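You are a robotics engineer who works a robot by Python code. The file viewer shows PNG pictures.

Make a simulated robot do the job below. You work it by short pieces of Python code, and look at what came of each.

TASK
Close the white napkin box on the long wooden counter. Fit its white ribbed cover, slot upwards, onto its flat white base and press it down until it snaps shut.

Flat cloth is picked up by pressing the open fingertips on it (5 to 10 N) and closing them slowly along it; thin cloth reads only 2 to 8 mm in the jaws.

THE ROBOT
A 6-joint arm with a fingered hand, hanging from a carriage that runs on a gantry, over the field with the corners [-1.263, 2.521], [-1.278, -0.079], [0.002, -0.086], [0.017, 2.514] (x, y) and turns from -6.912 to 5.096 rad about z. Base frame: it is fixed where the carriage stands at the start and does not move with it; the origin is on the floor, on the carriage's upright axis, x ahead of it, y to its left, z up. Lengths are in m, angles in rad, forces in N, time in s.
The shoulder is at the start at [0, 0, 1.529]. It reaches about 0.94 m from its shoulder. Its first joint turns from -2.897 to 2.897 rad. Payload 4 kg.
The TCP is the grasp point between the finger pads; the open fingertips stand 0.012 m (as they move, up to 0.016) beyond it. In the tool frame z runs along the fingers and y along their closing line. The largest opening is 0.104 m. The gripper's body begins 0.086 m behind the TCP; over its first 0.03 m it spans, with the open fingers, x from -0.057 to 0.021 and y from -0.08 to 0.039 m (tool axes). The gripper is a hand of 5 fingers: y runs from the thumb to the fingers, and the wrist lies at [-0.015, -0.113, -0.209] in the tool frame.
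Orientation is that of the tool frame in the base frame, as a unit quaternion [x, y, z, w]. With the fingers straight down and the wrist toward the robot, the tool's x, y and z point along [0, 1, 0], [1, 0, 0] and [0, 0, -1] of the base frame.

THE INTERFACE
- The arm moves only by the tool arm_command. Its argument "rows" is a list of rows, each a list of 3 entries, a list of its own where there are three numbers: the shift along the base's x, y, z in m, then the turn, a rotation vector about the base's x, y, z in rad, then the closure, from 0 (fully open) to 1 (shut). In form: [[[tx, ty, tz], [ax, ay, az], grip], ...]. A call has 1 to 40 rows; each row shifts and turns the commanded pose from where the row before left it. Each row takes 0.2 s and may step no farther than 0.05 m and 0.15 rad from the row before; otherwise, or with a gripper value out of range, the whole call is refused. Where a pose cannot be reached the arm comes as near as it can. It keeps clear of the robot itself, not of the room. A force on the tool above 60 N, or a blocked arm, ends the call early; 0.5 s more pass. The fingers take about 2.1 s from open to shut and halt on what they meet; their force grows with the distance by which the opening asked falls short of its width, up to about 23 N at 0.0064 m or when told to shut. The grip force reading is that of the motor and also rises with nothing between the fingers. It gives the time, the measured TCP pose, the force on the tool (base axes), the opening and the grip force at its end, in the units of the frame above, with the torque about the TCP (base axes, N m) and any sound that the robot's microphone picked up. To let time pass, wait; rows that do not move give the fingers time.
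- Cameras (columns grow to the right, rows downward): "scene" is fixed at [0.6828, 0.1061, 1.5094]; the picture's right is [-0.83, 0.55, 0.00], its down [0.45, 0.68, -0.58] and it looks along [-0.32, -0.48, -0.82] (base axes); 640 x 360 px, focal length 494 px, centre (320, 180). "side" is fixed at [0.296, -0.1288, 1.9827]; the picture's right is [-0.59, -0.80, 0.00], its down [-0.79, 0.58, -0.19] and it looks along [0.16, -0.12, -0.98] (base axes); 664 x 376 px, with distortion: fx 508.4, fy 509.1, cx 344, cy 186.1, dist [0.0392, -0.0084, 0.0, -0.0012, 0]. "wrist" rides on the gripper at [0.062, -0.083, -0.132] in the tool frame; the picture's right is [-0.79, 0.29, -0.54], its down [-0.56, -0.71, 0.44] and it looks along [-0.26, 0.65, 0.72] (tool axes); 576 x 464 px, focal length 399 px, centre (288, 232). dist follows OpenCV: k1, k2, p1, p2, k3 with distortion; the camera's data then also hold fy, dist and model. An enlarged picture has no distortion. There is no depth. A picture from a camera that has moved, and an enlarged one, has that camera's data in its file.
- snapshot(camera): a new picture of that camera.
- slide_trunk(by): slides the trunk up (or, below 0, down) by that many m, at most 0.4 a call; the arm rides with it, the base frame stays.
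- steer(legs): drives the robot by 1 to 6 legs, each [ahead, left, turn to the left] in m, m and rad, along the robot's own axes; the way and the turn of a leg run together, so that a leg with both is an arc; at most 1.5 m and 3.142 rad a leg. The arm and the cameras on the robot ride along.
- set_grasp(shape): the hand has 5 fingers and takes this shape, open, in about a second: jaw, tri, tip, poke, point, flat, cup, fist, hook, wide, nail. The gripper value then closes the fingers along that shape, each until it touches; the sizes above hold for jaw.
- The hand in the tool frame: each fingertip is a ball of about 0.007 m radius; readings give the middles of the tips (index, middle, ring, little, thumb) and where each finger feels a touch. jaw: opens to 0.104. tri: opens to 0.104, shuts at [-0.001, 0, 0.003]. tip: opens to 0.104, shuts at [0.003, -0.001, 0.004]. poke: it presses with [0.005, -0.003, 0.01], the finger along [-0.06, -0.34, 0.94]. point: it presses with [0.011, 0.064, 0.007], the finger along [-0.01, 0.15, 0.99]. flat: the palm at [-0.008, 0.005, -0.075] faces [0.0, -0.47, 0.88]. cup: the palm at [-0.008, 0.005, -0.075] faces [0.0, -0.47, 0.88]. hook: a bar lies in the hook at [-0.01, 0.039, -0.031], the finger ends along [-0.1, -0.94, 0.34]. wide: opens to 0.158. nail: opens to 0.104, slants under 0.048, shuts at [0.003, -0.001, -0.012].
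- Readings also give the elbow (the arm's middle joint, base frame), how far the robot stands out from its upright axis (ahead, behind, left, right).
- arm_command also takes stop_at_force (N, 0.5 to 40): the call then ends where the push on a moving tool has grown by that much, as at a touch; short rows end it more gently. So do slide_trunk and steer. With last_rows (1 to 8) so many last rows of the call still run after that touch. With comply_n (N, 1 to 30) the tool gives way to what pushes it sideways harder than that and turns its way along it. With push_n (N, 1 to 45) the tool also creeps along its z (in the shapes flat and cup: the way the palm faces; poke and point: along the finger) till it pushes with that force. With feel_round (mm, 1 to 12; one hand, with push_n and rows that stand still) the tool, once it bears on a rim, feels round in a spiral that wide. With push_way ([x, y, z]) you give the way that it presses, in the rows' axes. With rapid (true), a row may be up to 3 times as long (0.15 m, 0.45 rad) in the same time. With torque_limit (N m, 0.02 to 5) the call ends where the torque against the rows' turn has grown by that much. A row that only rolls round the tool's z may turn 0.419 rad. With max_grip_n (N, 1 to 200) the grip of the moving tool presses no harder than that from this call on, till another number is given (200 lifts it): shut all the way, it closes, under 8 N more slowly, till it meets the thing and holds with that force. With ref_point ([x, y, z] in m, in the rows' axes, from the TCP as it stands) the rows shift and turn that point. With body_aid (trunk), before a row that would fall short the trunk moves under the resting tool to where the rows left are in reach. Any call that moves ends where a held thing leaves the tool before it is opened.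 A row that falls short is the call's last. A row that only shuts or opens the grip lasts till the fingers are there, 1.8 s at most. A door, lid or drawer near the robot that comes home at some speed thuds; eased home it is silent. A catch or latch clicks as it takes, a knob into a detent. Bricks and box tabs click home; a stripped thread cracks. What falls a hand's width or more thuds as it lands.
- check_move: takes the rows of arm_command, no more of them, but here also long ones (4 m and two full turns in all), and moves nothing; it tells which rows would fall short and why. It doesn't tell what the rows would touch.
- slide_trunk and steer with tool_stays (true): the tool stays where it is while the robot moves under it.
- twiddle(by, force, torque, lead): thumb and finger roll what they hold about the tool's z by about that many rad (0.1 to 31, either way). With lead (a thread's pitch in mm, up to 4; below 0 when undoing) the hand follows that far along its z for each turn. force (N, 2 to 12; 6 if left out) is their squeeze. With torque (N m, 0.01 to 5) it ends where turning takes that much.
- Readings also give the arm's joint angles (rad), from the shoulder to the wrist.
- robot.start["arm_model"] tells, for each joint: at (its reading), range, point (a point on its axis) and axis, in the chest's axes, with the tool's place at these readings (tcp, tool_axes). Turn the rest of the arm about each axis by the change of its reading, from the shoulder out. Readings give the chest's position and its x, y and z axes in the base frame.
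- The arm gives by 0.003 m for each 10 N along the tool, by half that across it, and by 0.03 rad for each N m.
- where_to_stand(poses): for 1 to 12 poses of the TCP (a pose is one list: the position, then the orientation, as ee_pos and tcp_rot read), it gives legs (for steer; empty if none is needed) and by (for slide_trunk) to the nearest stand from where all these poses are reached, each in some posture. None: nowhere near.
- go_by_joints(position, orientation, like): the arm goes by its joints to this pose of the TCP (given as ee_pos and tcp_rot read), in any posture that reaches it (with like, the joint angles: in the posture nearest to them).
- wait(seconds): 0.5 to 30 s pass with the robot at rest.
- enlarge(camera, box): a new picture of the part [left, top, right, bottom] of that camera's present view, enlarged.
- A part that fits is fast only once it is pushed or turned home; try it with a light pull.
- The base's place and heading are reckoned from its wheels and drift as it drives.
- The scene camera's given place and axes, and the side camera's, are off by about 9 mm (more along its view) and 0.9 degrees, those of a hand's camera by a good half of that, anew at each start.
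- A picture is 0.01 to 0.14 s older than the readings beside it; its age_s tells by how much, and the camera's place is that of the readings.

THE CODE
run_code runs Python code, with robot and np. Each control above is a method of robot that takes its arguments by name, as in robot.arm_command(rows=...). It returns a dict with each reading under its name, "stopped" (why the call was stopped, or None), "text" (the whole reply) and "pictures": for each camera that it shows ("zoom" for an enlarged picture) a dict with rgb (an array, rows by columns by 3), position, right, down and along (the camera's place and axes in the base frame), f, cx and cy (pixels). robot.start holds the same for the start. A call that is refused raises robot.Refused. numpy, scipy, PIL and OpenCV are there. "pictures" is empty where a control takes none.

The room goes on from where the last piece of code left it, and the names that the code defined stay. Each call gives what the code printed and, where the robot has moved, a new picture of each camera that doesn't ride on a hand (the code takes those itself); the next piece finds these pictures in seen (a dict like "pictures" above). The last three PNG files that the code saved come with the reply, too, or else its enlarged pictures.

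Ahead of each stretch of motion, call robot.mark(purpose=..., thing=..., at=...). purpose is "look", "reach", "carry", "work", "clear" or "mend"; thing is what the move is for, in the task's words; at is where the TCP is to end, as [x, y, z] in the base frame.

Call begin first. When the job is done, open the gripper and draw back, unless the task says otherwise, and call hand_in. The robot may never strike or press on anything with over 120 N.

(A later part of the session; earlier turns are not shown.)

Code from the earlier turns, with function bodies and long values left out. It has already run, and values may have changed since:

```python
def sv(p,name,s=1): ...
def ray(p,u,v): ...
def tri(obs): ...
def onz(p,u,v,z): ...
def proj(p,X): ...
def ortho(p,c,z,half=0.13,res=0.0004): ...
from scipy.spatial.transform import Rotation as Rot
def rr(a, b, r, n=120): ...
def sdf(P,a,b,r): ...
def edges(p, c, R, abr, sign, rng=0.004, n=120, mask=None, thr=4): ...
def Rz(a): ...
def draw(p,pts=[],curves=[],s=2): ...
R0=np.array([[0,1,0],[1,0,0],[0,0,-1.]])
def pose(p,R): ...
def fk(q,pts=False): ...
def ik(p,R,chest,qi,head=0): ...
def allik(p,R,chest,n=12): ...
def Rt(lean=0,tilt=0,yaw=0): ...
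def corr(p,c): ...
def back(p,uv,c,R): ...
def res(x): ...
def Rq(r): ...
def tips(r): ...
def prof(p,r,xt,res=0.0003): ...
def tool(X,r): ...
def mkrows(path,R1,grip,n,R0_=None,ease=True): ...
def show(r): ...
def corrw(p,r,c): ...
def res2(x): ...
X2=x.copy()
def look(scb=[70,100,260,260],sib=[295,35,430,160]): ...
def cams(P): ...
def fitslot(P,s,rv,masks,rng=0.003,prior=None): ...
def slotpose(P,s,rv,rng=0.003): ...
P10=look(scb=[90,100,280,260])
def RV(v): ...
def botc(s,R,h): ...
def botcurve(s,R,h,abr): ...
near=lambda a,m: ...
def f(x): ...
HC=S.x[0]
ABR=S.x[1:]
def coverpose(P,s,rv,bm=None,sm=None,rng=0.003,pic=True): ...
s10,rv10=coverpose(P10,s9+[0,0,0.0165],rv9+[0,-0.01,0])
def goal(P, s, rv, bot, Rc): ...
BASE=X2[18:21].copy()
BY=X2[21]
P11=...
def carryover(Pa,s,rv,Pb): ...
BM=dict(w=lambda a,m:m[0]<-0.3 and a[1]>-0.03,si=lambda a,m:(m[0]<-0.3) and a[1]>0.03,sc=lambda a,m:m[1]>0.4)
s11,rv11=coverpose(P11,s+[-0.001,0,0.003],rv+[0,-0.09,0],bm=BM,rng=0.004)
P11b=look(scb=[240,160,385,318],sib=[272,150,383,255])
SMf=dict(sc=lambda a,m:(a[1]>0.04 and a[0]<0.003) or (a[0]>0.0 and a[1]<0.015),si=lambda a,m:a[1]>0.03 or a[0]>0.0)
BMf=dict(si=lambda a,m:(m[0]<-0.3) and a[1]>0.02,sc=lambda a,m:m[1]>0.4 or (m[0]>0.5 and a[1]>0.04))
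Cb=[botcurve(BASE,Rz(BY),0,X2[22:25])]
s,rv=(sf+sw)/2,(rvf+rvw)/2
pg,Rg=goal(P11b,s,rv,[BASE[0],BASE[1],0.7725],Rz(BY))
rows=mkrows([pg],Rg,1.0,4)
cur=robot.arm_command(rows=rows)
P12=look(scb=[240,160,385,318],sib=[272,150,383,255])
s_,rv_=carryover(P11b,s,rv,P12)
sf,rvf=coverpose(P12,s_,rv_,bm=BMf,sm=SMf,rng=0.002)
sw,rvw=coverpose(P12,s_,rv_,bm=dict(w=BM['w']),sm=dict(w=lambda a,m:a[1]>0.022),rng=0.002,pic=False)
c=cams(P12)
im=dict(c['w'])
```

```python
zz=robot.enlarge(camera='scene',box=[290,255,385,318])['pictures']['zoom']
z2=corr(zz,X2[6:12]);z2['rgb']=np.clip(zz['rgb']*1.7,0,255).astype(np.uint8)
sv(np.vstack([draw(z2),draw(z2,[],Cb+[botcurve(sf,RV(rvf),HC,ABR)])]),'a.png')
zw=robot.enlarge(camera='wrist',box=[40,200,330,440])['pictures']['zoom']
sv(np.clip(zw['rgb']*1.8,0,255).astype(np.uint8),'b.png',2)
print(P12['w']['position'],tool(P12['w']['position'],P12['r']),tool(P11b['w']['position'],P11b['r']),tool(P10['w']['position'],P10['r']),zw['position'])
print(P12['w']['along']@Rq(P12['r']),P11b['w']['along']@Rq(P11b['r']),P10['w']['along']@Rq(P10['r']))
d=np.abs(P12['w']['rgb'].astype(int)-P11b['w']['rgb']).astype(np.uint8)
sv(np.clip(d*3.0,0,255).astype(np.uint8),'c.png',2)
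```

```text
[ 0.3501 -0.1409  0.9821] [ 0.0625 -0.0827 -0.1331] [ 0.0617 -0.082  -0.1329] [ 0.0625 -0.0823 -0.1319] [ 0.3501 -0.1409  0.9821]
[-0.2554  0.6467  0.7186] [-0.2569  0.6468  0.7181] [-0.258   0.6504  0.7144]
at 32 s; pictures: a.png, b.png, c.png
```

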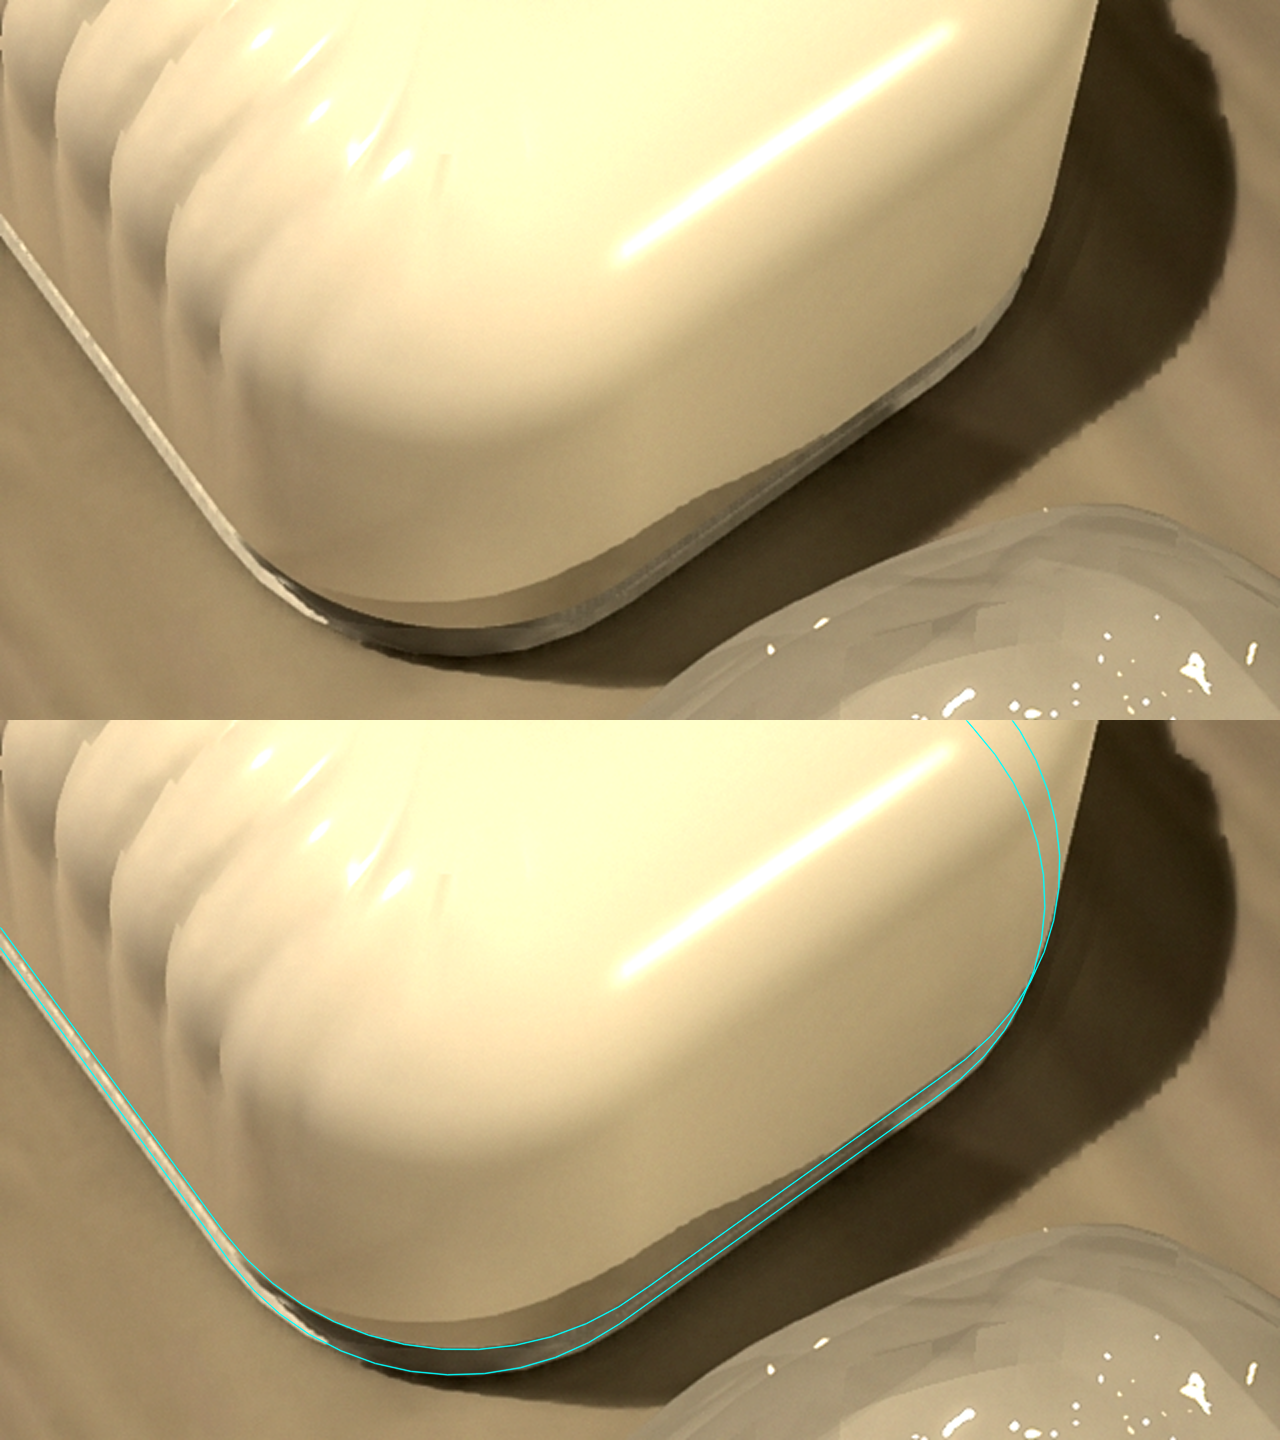

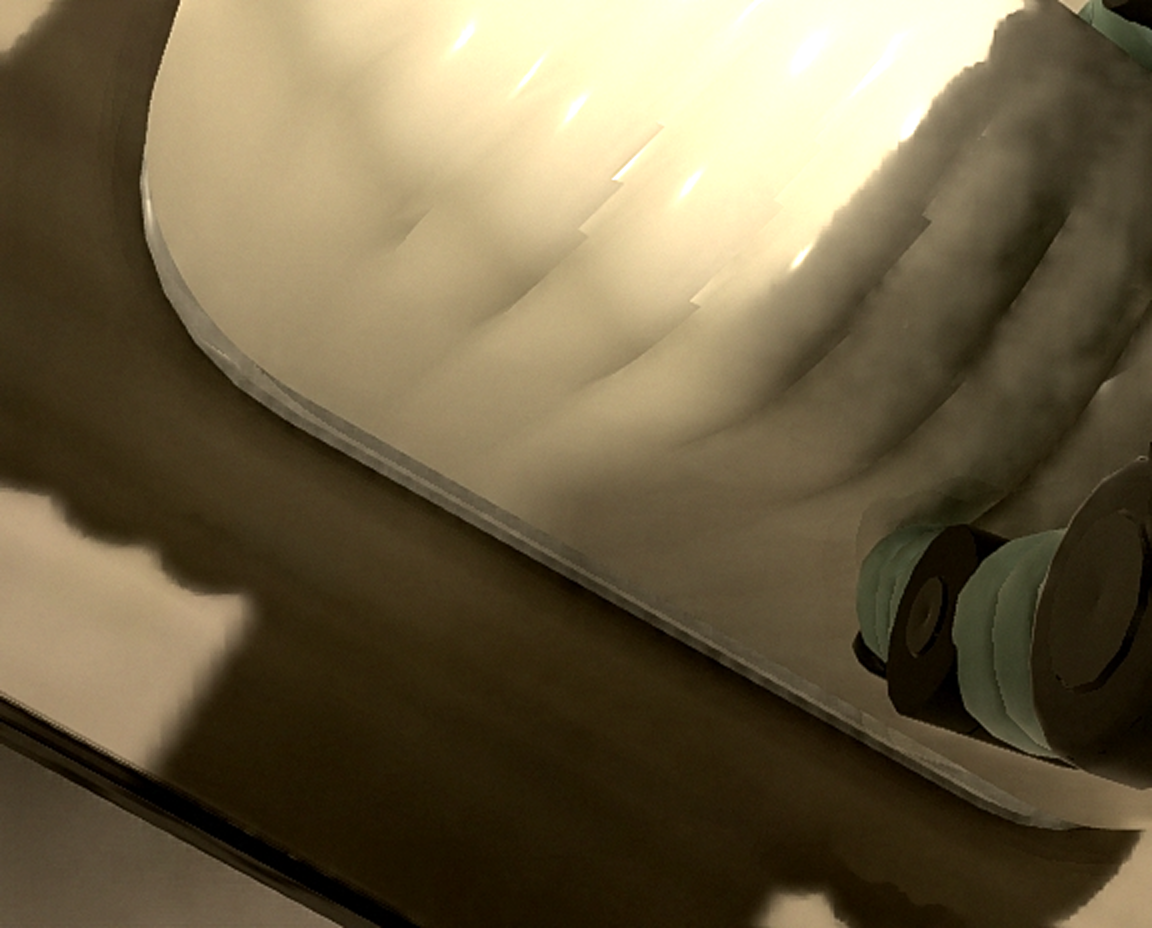

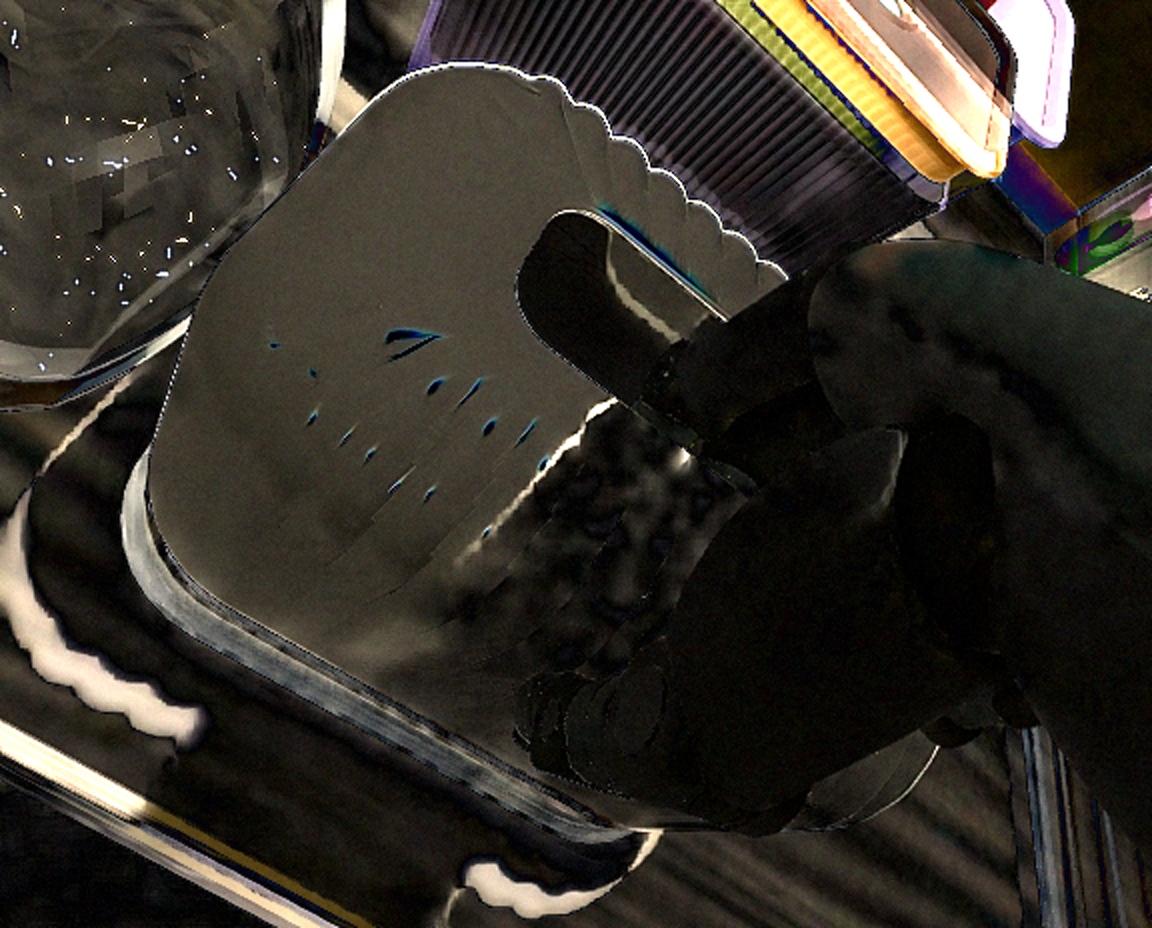

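```python
rows=[[[0.0003,-0.0004,-0.002],[0,0,0],1.0]]+[[[0,0,-0.0015],[0,0,0],1.0]]*6
cur=robot.arm_command(rows=rows,stop_at_force=2.0);show(cur)
P13=look(scb=[240,160,385,318],sib=[272,150,383,255])
s_,rv_=carryover(P12,sf,rvf,P13);print(s_)
s13,rv13=coverpose(P13,s_,rv_,bm=BMf,sm=SMf,rng=0.003,pic=False)
def closeups():
    zz=robot.enlarge(camera='scene',box=[290,255,385,318])['pictures']['zoom']
    sv(np.clip(zz['rgb']*1.7,0,255).astype(np.uint8),'a.png',2)
    zw=robot.enlarge(camera='wrist',box=[40,200,330,440])['pictures']['zoom']
    sv(np.clip(zw['rgb']*1.8,0,255).astype(np.uint8),'c.png',2)
closeups()
```

```text
time_s: 33.5
ee_pos: [0.4225, -0.2048, 0.8349]
tcp_rot: [0.695, 0.717, -0.043, -0.024]
ft_force: [-0.1, -0.4, 0.2]
moment: [-0.04, 0.08, 0.01]
grip_width: 0.0252
gripper_force: 3.6
shape: tri
fingertips: [[0.0086, 0.0249, 0.0031], [-0.0098, 0.0131, 0.0031], [-0.0271, -0.0059, -0.0627], [-0.0418, -0.0077, -0.067], [-0.0003, -0.0177, 0.0035]]
touch: [[0.0098, 0.0305, -0.0269], [-0.0104, 0.0322, -0.0268], [-0.0283, 0.0206, -0.028], -, [0.0003, -0.0122, 0.0032]]
joint angles: [0.616, 0.103, 0.0, 1.775, -1.105, -1.229, 0.496]
elbow: [0.0652, -0.1147, 1.0057]
joints allow a turn about the tool's z of: [0.0, -0.175]
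trunk travel left (down, up): [-0.326, 0.272]
robot x, y, heading: [0.001, -0.0702, 0.005]
stands out: [0.479, 0.099, 0.099, 0.243]
chest position: [-0.0002, -0.0696, 1.3748]
chest axes: [[1.0, 0.0, 0.0], [0.0, 1.0, 0.0], [0.0, 0.0, 1.0]]
stopped in row 7: the force on the tool changed by as much as was asked; the commanded pose now lies on the row's line, as far along as the tool got
[ 0.4773 -0.2023  0.8606]
slot [ 0.4768 -0.2025  0.8609] rv [ 0.011  -0.0089  0.044 ] bottom [ 0.4776 -0.2014  0.765 ] res 0.17 {'sc': 46, 'si': 69} {'si': 18, 'sc': 34}
 in tool [-0.0001  0.0516 -0.031 ] rel rot [ 0.0356 -0.1044  0.0132]
at 34 s; pictures: scene, side, b.png, a.png, c.png
```

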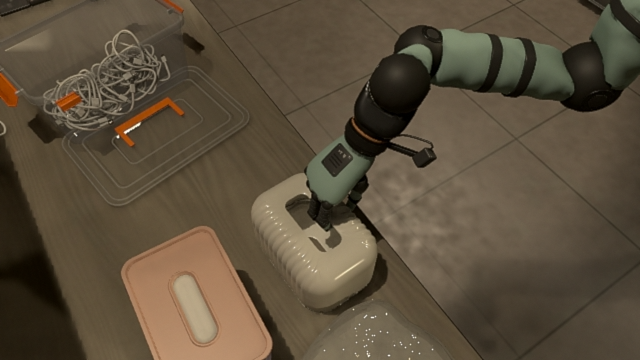

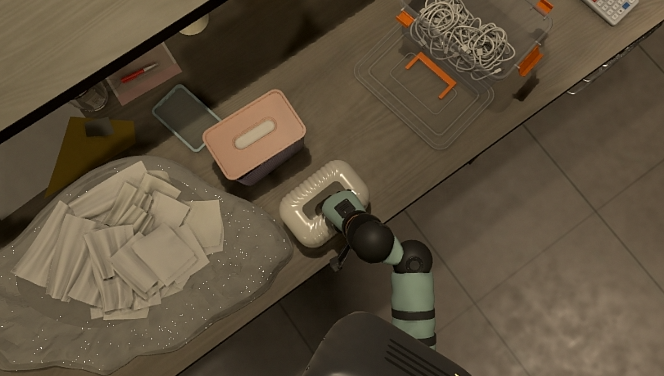

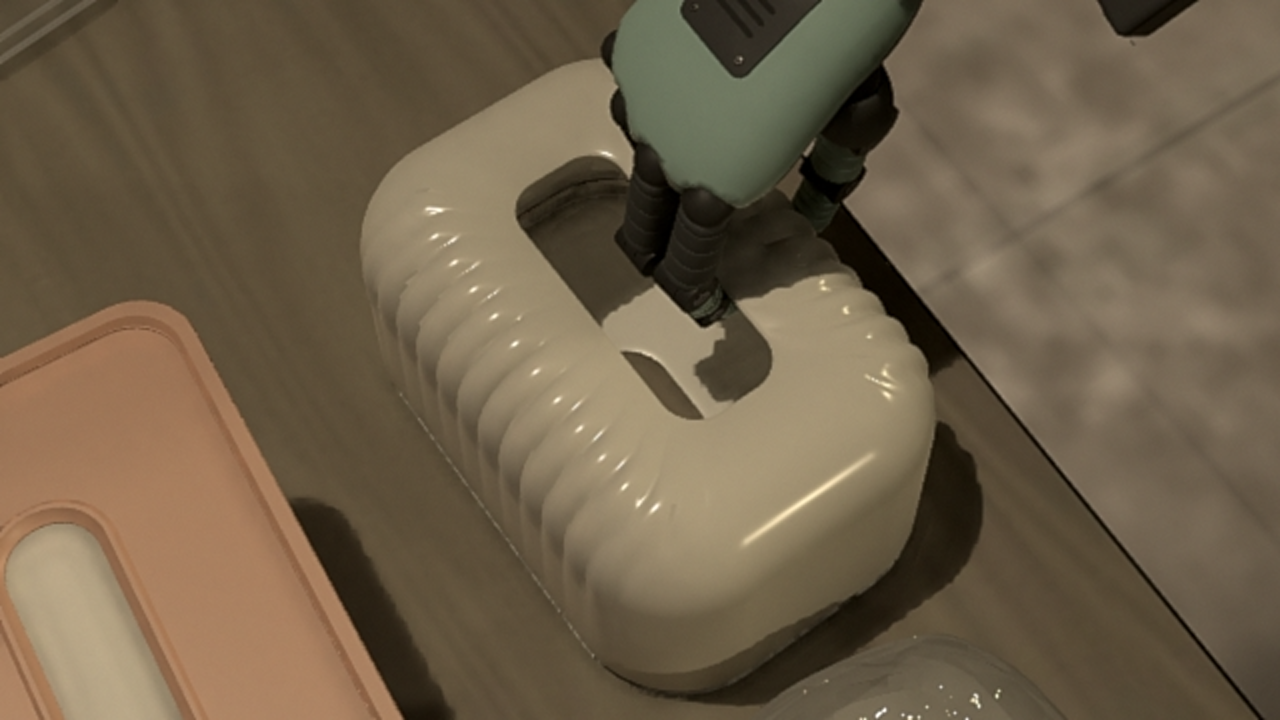

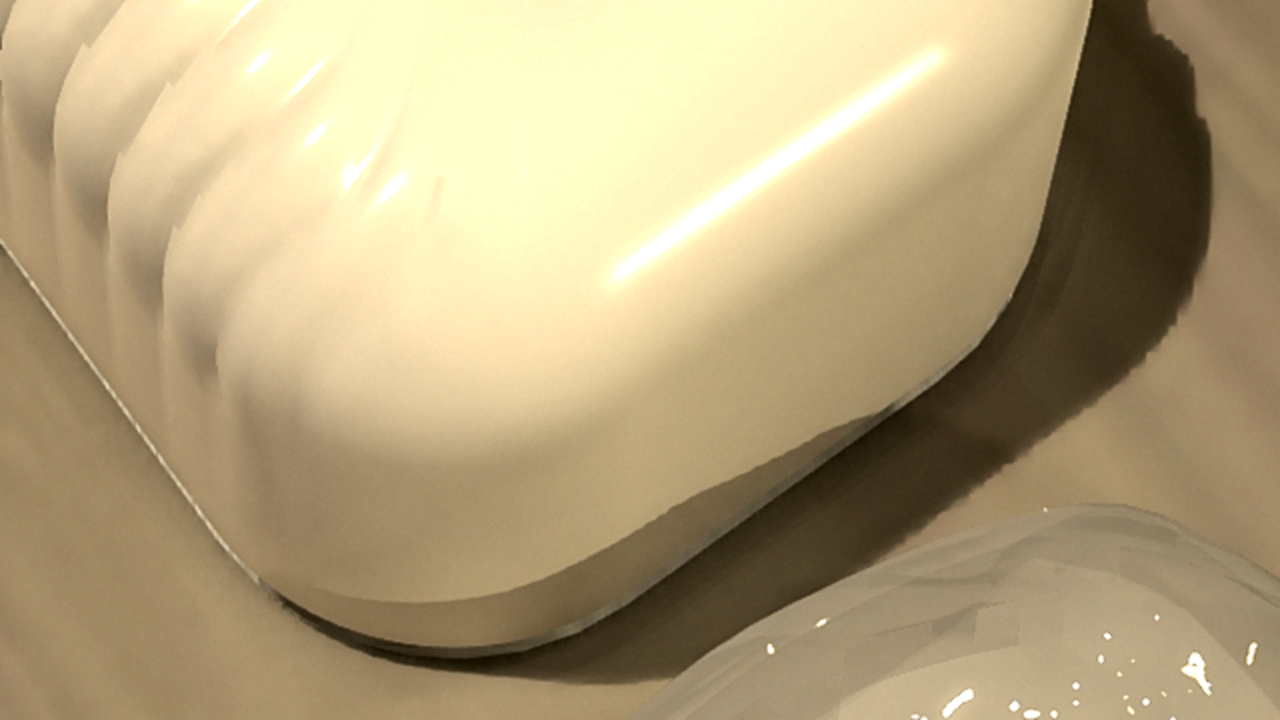

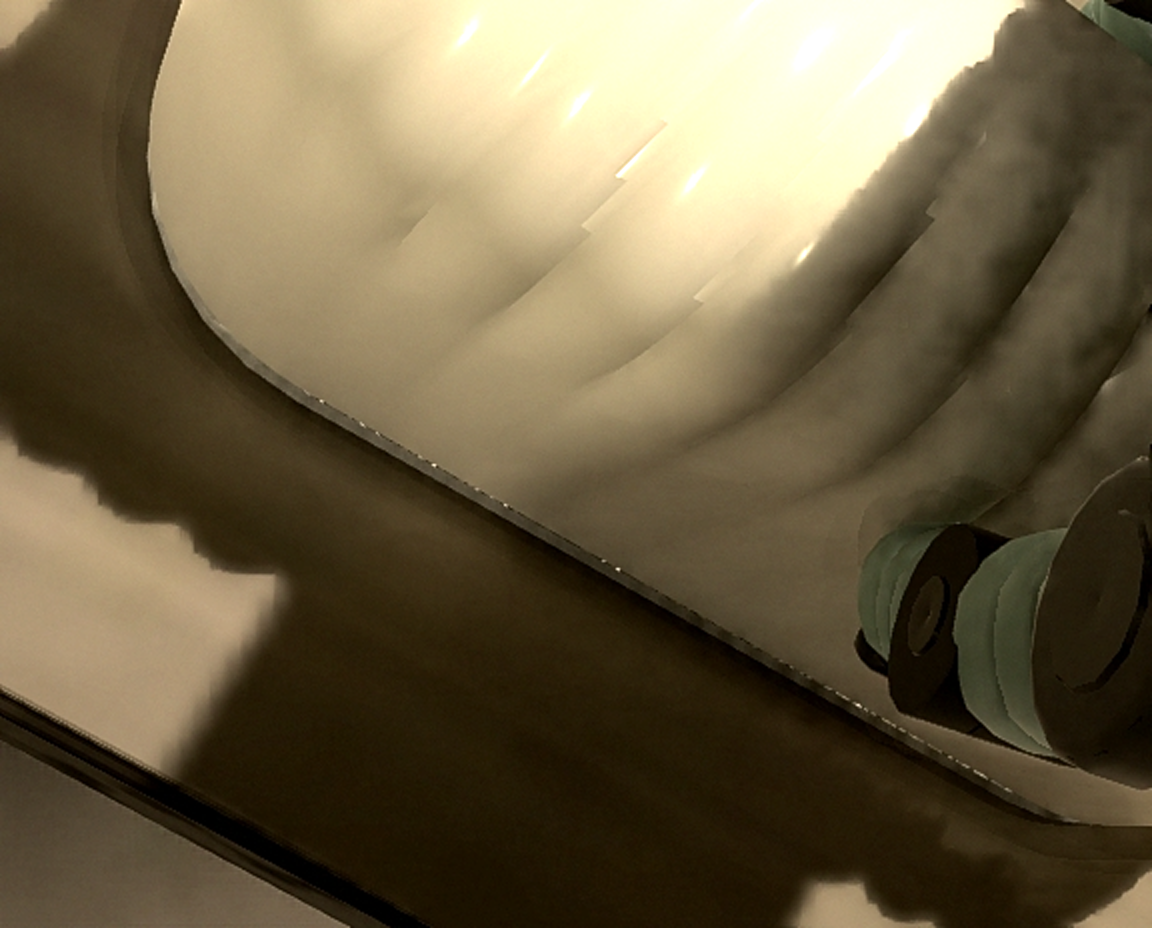

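```python
Rp=Rt(0,0,0.035)
rv=Rot.from_matrix(Rp@Rq(cur).T).as_rotvec()
p0=np.array(cur['ee_pos']);pe=np.array([0.4768,-0.2025,0.879])
W=np.array([[0.004,0,0.006],[0.007,0,0.018],[0.008,0,0.034],[0.012,0.0003,0.046],[0.030,0.001,0.048],[0.047,0.002,0.047],pe-p0])
F=np.array([0,0.1,0.3,0.55,0.8,0.95,1.0]);G=[0.4,0.4,0.4,0.4,0.48,0.56,0.56]
dW=np.diff(np.vstack([np.zeros(3),W]),axis=0);dF=np.diff(np.r_[0,F])
rows=[[[0,0,0],[0,0,0],0.40]]+[[a.tolist(),(rv*b).tolist(),g] for a,b,g in zip(dW,dF,G)]
c=robot.check_move(rows=rows+[[[0,0,-0.025],[0,0,0],0.56]]);print(c['text'])
if 'every row is in reach' in c['text']:
    robot.mark(purpose='reach',thing='top of the white ribbed cover',at=pe.tolist())
    cur=robot.arm_command(rows=rows,max_grip_n=200);show(cur)
    P14=look(scb=[240,160,385,318],sib=[272,150,383,255])
    print(tips(cur))
    SM2=dict(sc=lambda a,m:a[1]>0.015,si=lambda a,m:a[1]>0.025,w=lambda a,m:a[1]>0.01)
    s14,rv14=coverpose(P14,s13,np.array([0,0,0.043]),bm=BMf,sm=SM2,rng=0.002,pic=False)
```

```text
every row is in reach
fingertips at the last pose, as now bent (base frame): [[0.502, -0.193, 0.851], [0.49, -0.212, 0.851], [0.472, -0.23, 0.916], [0.471, -0.245, 0.922], [0.459, -0.203, 0.851]]
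time_s: 36.8
ee_pos: [0.477, -0.2019, 0.8784]
tcp_rot: [0.694, 0.72, 0.001, -0.005]
ft_force: [-0.8, 0.2, -1.1]
moment: [-0.01, 0.01, -0.02]
grip_width: 0.0425
gripper_force: 0.1
shape: tri
fingertips: [[0.0075, 0.0277, 0.004], [-0.0096, 0.0288, 0.0032], [-0.0262, -0.0068, -0.0571], [-0.042, -0.0103, -0.0625], [0.0, -0.024, 0.0023]]
joint angles: [0.583, 0.232, 0.0, 1.731, -1.197, -1.183, 0.654]
elbow: [0.101, -0.1332, 1.0196]
joints allow a turn about the tool's z of: [0.175, -0.175]
trunk travel left (down, up): [-0.326, 0.272]
robot x, y, heading: [0.0009, -0.0702, 0.005]
stands out: [0.543, 0.098, 0.098, 0.261]
chest position: [-0.0002, -0.0696, 1.3748]
chest axes: [[1.0, 0.0, 0.0], [0.0, 1.0, 0.0], [0.0, 0.0, 1.0]]
[[ 0.5044 -0.1934  0.8743]
 [ 0.5061 -0.2104  0.875 ]
 [ 0.4715 -0.2288  0.9353]
 [ 0.4686 -0.2448  0.9406]
 [ 0.453  -0.2028  0.8762]]
slot [ 0.4775 -0.2027  0.8597] rv [ 0.0101 -0.0019  0.045 ] bottom [ 0.4777 -0.2017  0.7638] res 0.47 {'sc': 37, 'si': 37, 'w': 46} {'si': 11, 'sc': 33}
 in tool [-0.0009  0.0006  0.0187] rel rot [ 0.0014 -0.0075  0.0082]
at 37 s; pictures: scene, side, a.png, b.png, c.png
```

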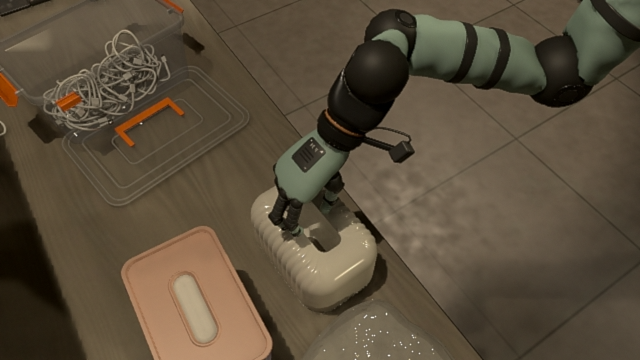

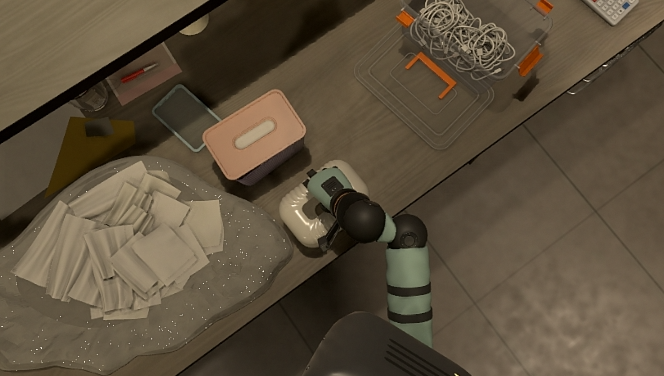

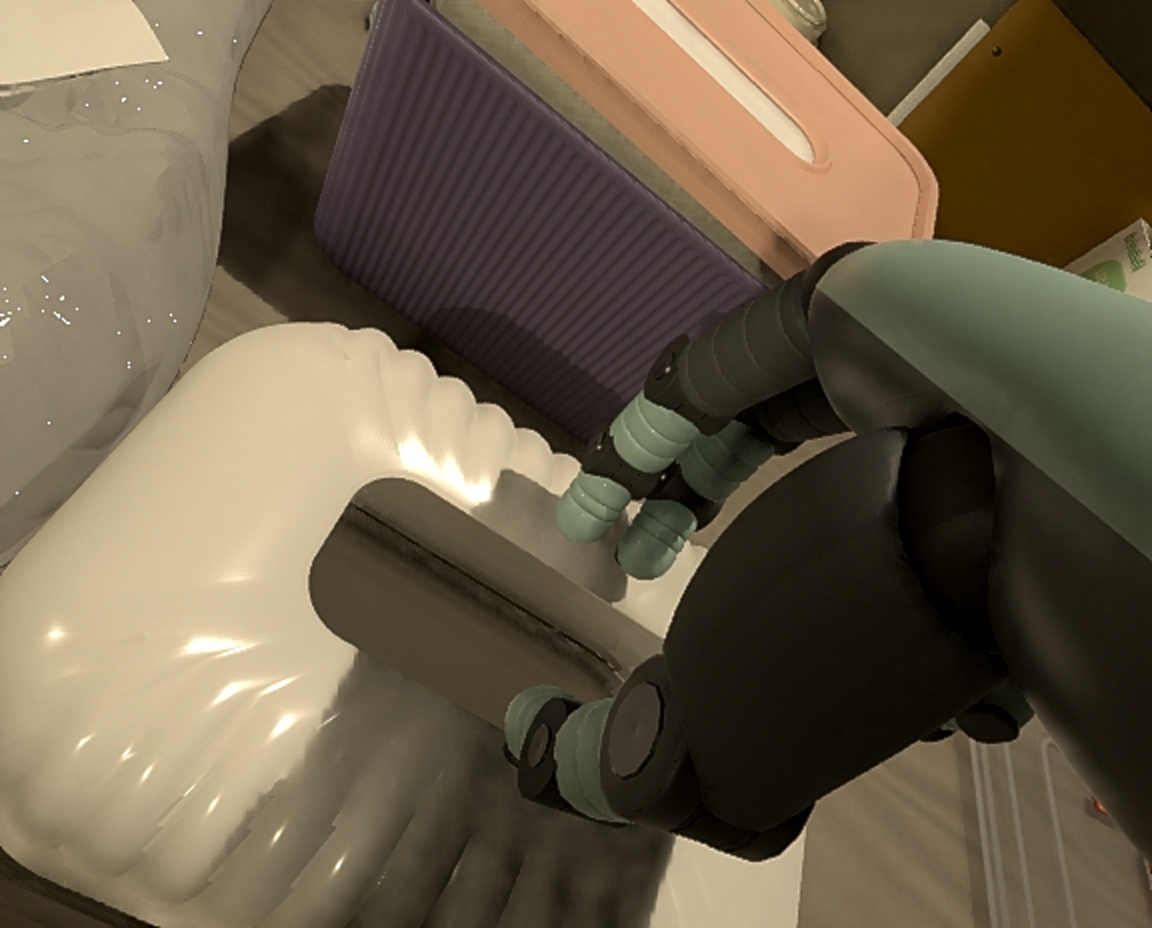

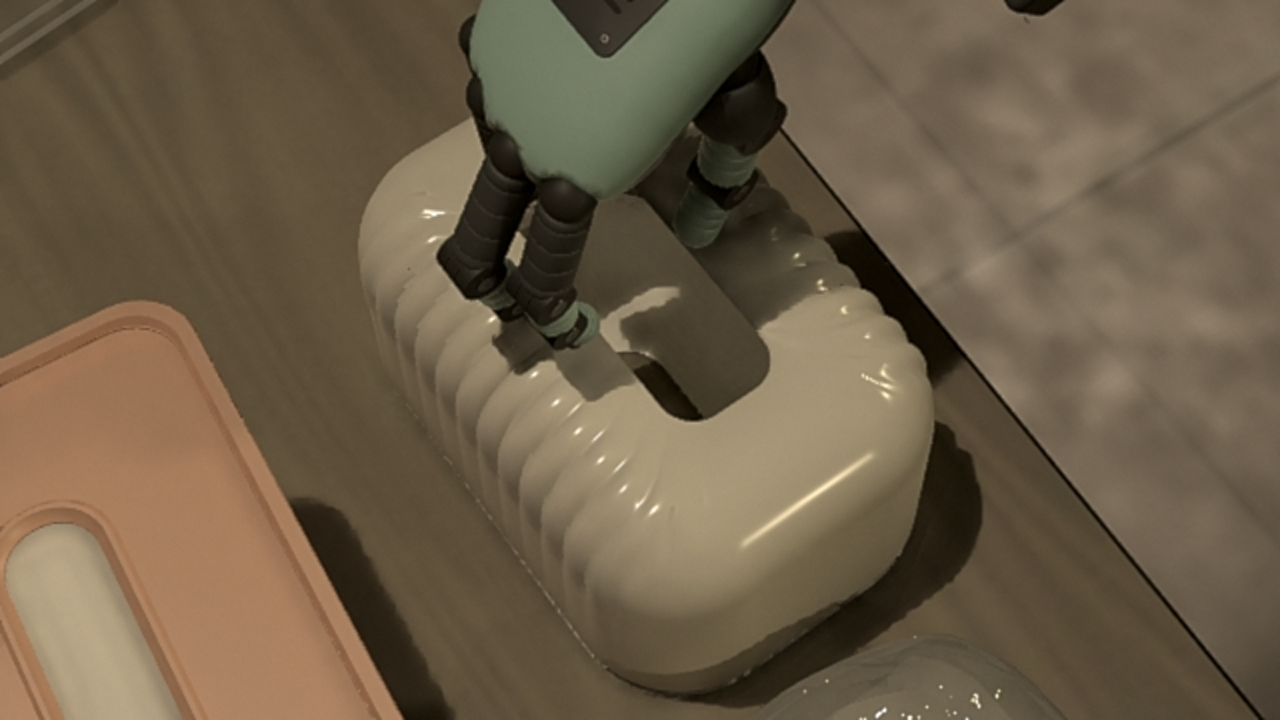

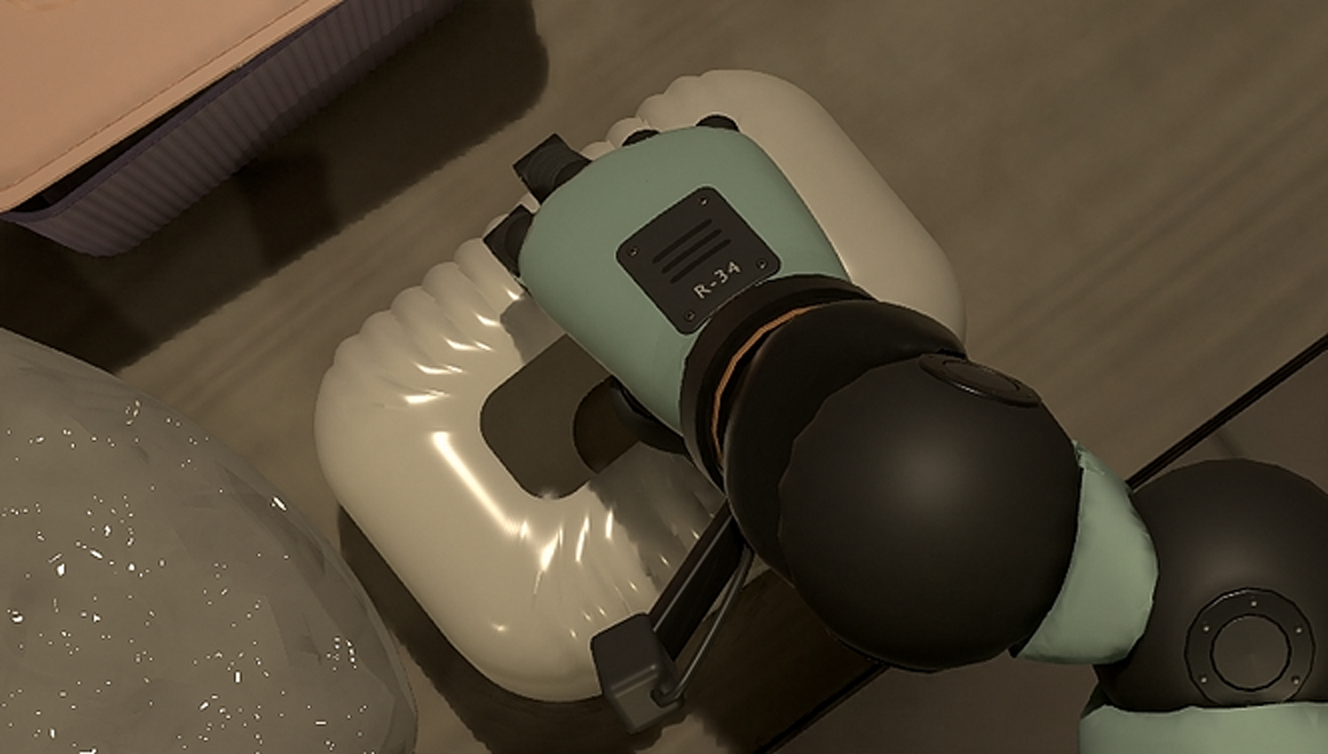

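```python
robot.mark(purpose='work',thing='white ribbed cover',at=[0.4768,-0.2025,0.866])
rows=[[[-0.0003,-0.0005,-0.003],[0,0,0],0.47],[[0,0,-0.003],[0,0,0],0.47]]+[[[0,0,-0.0013],[0,0,0],0.47]]*16
cur=robot.arm_command(rows=rows,stop_at_force=25);show(cur)
P15=look(scb=[240,160,385,318],sib=[272,150,383,255])
s15,rv15=coverpose(P15,s14,rv14,bm=BMf,sm=SM2,rng=0.003,pic=False)
```

```text
time_s: 39.6
ee_pos: [0.4792, -0.2041, 0.8739]
tcp_rot: [0.695, 0.719, 0.002, -0.002]
ft_force: [0.2, 0.0, 4.4]
moment: [-0.02, -0.17, -0.01]
grip_width: 0.0566
gripper_force: 0.1
shape: tri
fingertips: [[0.0094, 0.0356, 0.0044], [-0.0099, 0.0381, 0.0047], [-0.0254, -0.0076, -0.0551], [-0.0422, -0.0104, -0.0616], [-0.0001, -0.0342, 0.0022]]
touch: [-, [-0.0115, 0.0368, 0.0138], -, -, -]
joint angles: [0.578, 0.213, 0.0, 1.728, -1.119, -1.171, 0.579]
elbow: [0.0974, -0.1345, 1.0194]
joints allow a turn about the tool's z of: [0.0, -0.175]
trunk travel left (down, up): [-0.326, 0.272]
robot x, y, heading: [0.001, -0.0702, 0.005]
stands out: [0.548, 0.098, 0.098, 0.255]
chest position: [0.0, -0.0698, 1.3746]
chest axes: [[1.0, -0.0001, 0.0001], [0.0001, 1.0, -0.0002], [-0.0001, 0.0002, 1.0]]
heard: snap
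stopped in row 11: the force on the tool changed by as much as was asked; the commanded pose now lies on the row's line, as far along as the tool got
slot [ 0.4772 -0.2025  0.859 ] rv [0.005  0.0017 0.0406] bottom [ 0.477  -0.202   0.7631] res 0.56 {'sc': 38, 'si': 34, 'w': 41} {'si': 11, 'sc': 34}
 in tool [ 0.0016 -0.0019  0.0149] rel rot [-0.0006  0.0017  0.0066]
at 40 s; pictures: scene, side, a.png, b.png, c.png
```

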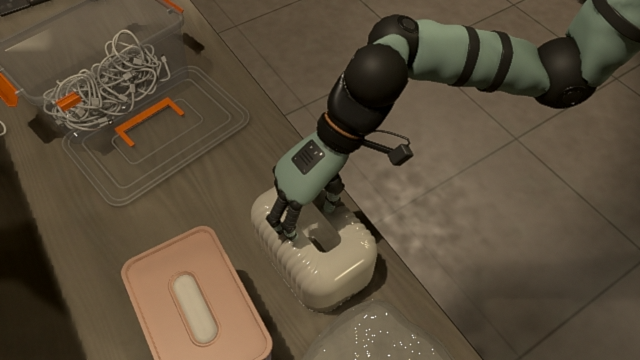

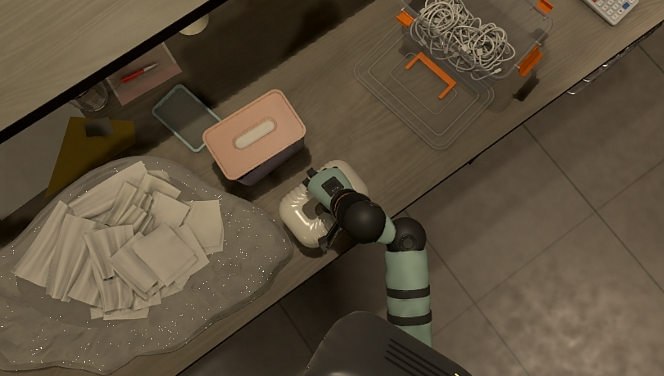

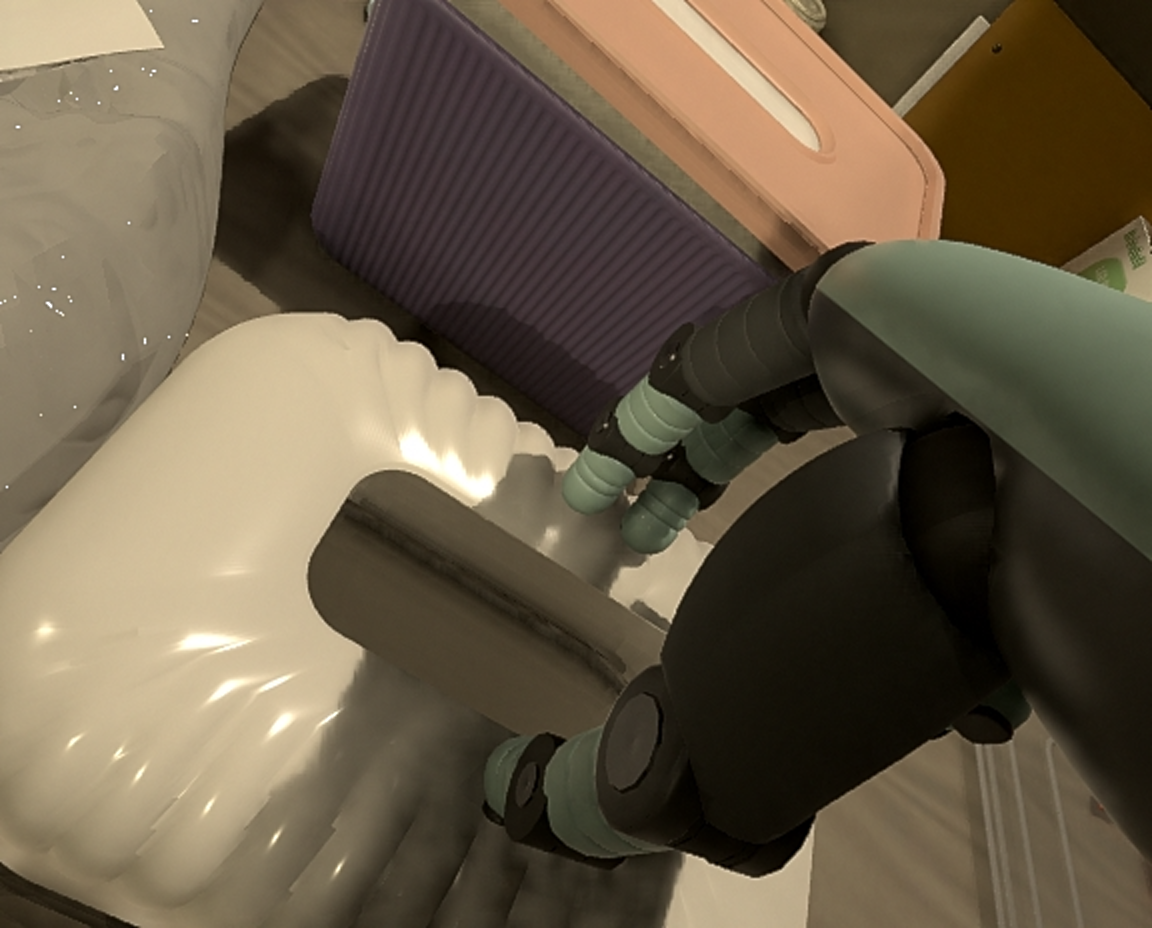

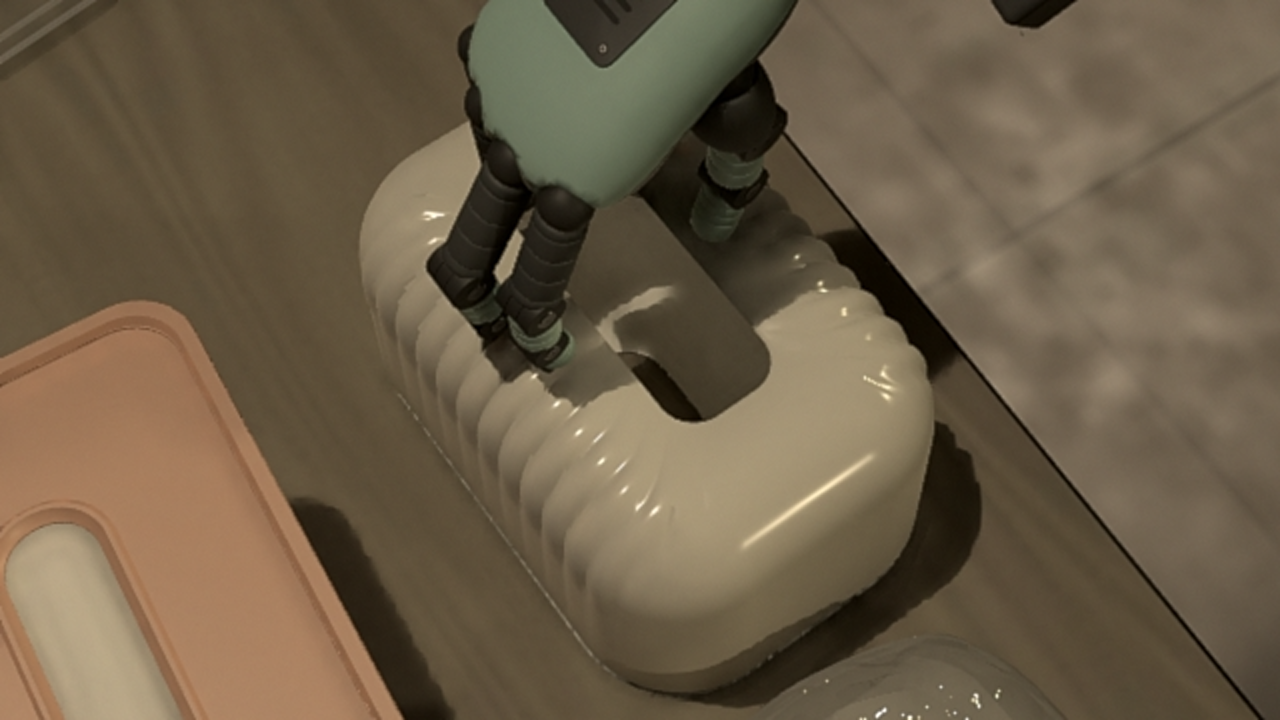

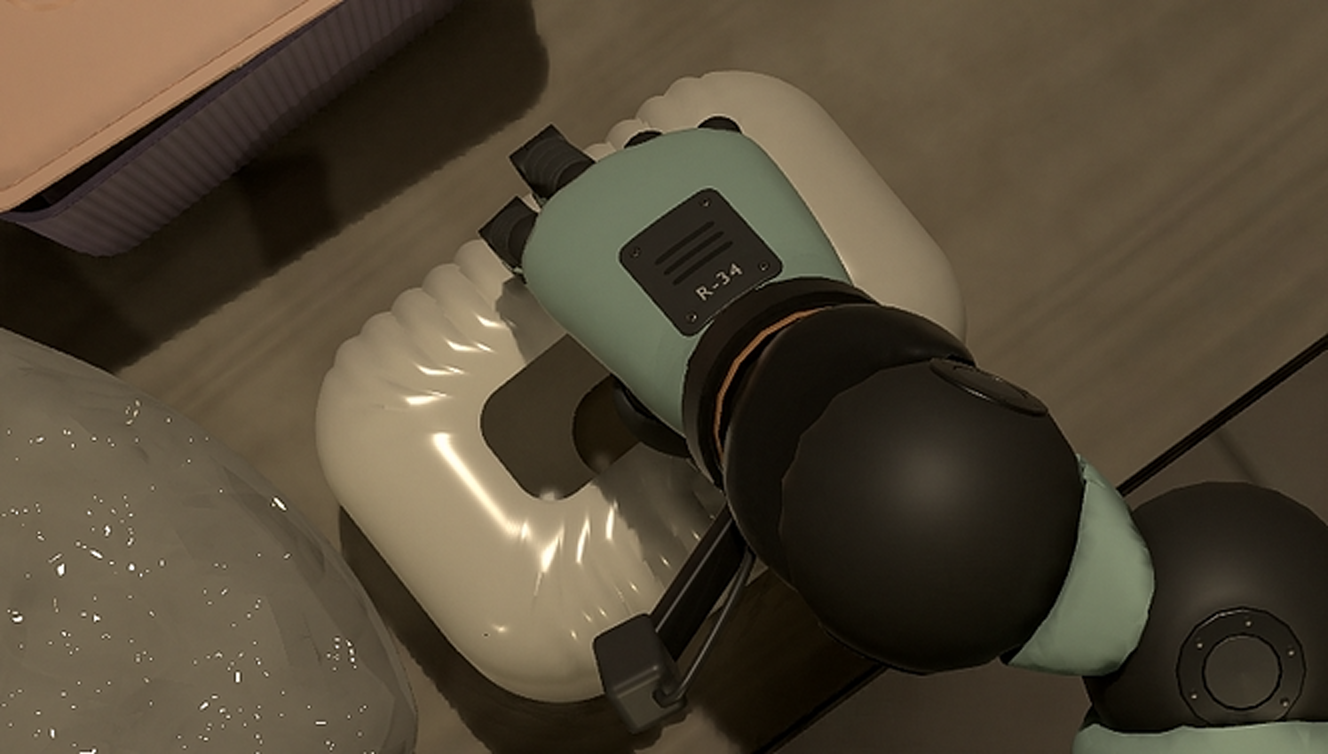

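```python
Rp=Rt(0.02,0,0.04)
rv=Rot.from_matrix(Rp@Rq(cur).T).as_rotvec()
p0=np.array(cur['ee_pos'])
W=np.array([[0.478,-0.204,0.880],[0.466,-0.2042,0.882],[0.447,-0.2044,0.881],[0.433,-0.2045,0.878],[0.4288,-0.2045,0.872]])
F=np.array([0.1,0.35,0.65,0.9,1.0]);G=[0.47,0.4,0.4,0.4,0.4]
dW=np.diff(np.vstack([p0,W]),axis=0);dF=np.diff(np.r_[0,F])
rows=[[a.tolist(),(rv*b).tolist(),g] for a,b,g in zip(dW,dF,G)]
c=robot.check_move(rows=rows+[[[-0.003,0,-0.039],[0,0,0],0.4]]);print(c['text'])
if 'every row is in reach' in c['text']:
    robot.mark(purpose='reach',thing='white ribbed cover, for a light pull',at=[0.4255,-0.2046,0.834])
    cur=robot.arm_command(rows=rows);print(cur['ee_pos'],cur['ft_force'],cur['fingertips'],cur.get('touch'))
    t=tool(s15,cur);print(t)
    R=Rq(cur);ey=t[1]-0.0485
    steps=[[t[0]*0.5,ey,0.006],[t[0]*0.5,0,0.011],[0,-0.001,0.011],[0,-0.002,t[2]+0.0255-0.028]]
    print(steps)
    if abs(ey)<0.004 and not cur['stopped']:
        cur=robot.arm_command(rows=[[(R@np.array(s)).tolist(),[0,0,0],0.40] for s in steps],stop_at_force=2.5);print(cur['ee_pos'],cur['stopped'],cur.get('touch'),tool(s15,cur))
        if tool(s15,cur)[2]<-0.022:
            cur=robot.arm_command(rows=[[[0,0,0],[0,0,0],1.0]]*2,max_grip_n=4);show(cur)
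    P16=look(scb=[240,160,385,318],sib=[272,150,383,255]);closeups()
```

```text
every row is in reach
fingertips at the last pose, as now bent (base frame): [[0.459, -0.192, 0.828], [0.462, -0.211, 0.827], [0.416, -0.229, 0.887], [0.414, -0.245, 0.893], [0.389, -0.204, 0.828]]
[0.4255, -0.2018, 0.8715] [-0.6, 0.6, -0.5] [[0.0084, 0.0381, 0.0041], [-0.0097, 0.0378, 0.0043], [-0.0254, -0.0076, -0.0551], [-0.0422, -0.0104, -0.0616], [0.0, -0.0395, 0.0027]] None
[-0.0028  0.0514  0.0132]
[[np.float64(-0.0013938559191261173), np.float64(0.0029479046574824794), 0.006], [np.float64(-0.0013938559191261173), 0, 0.011], [0, -0.001, 0.011], [0, -0.002, np.float64(0.010749056816641855)]]
[0.4285, -0.2049, 0.8342] stopped in row 4: the force on the tool changed by as much as was asked; the commanded pose now lies on the row's line, as far along as the tool got [None, None, [-0.0283, 0.0245, -0.0268], None, None] [ 0.0004  0.0492 -0.0239]
time_s: 45.6
ee_pos: [0.428, -0.2046, 0.8345]
tcp_rot: [0.692, 0.722, 0.007, 0.005]
ft_force: [-0.4, 0.5, 0.3]
mean force: [-0.21, -0.05, 0.12]
moment: [-0.04, 0.08, -0.01]
grip_width: 0.0283
gripper_force: 3.9
shape: tri
fingertips: [[0.0066, 0.0222, 0.0041], [-0.0096, 0.0113, 0.0026], [-0.0265, -0.007, -0.0571], [-0.0408, -0.0102, -0.0645], [-0.0005, -0.0264, 0.0031]]
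touch: [[0.0086, 0.0281, -0.0237], [-0.0101, 0.0284, -0.0239], [-0.0284, 0.023, -0.0275], -, [0.0001, -0.0194, 0.0029]]
joint angles: [0.653, 0.047, 0.0, 1.787, -1.011, -1.086, 0.374]
elbow: [0.044, -0.1009, 1.0012]
joints allow a turn about the tool's z of: [0.175, -0.349]
trunk travel left (down, up): [-0.326, 0.272]
robot x, y, heading: [0.0009, -0.0702, 0.005]
stands out: [0.48, 0.099, 0.099, 0.238]
chest position: [-0.0002, -0.0696, 1.3748]
chest axes: [[1.0, 0.0, -0.0001], [0.0, 1.0, 0.0], [0.0001, 0.0, 1.0]]
at 46 s; pictures: scene, side, b.png, a.png, c.png
```

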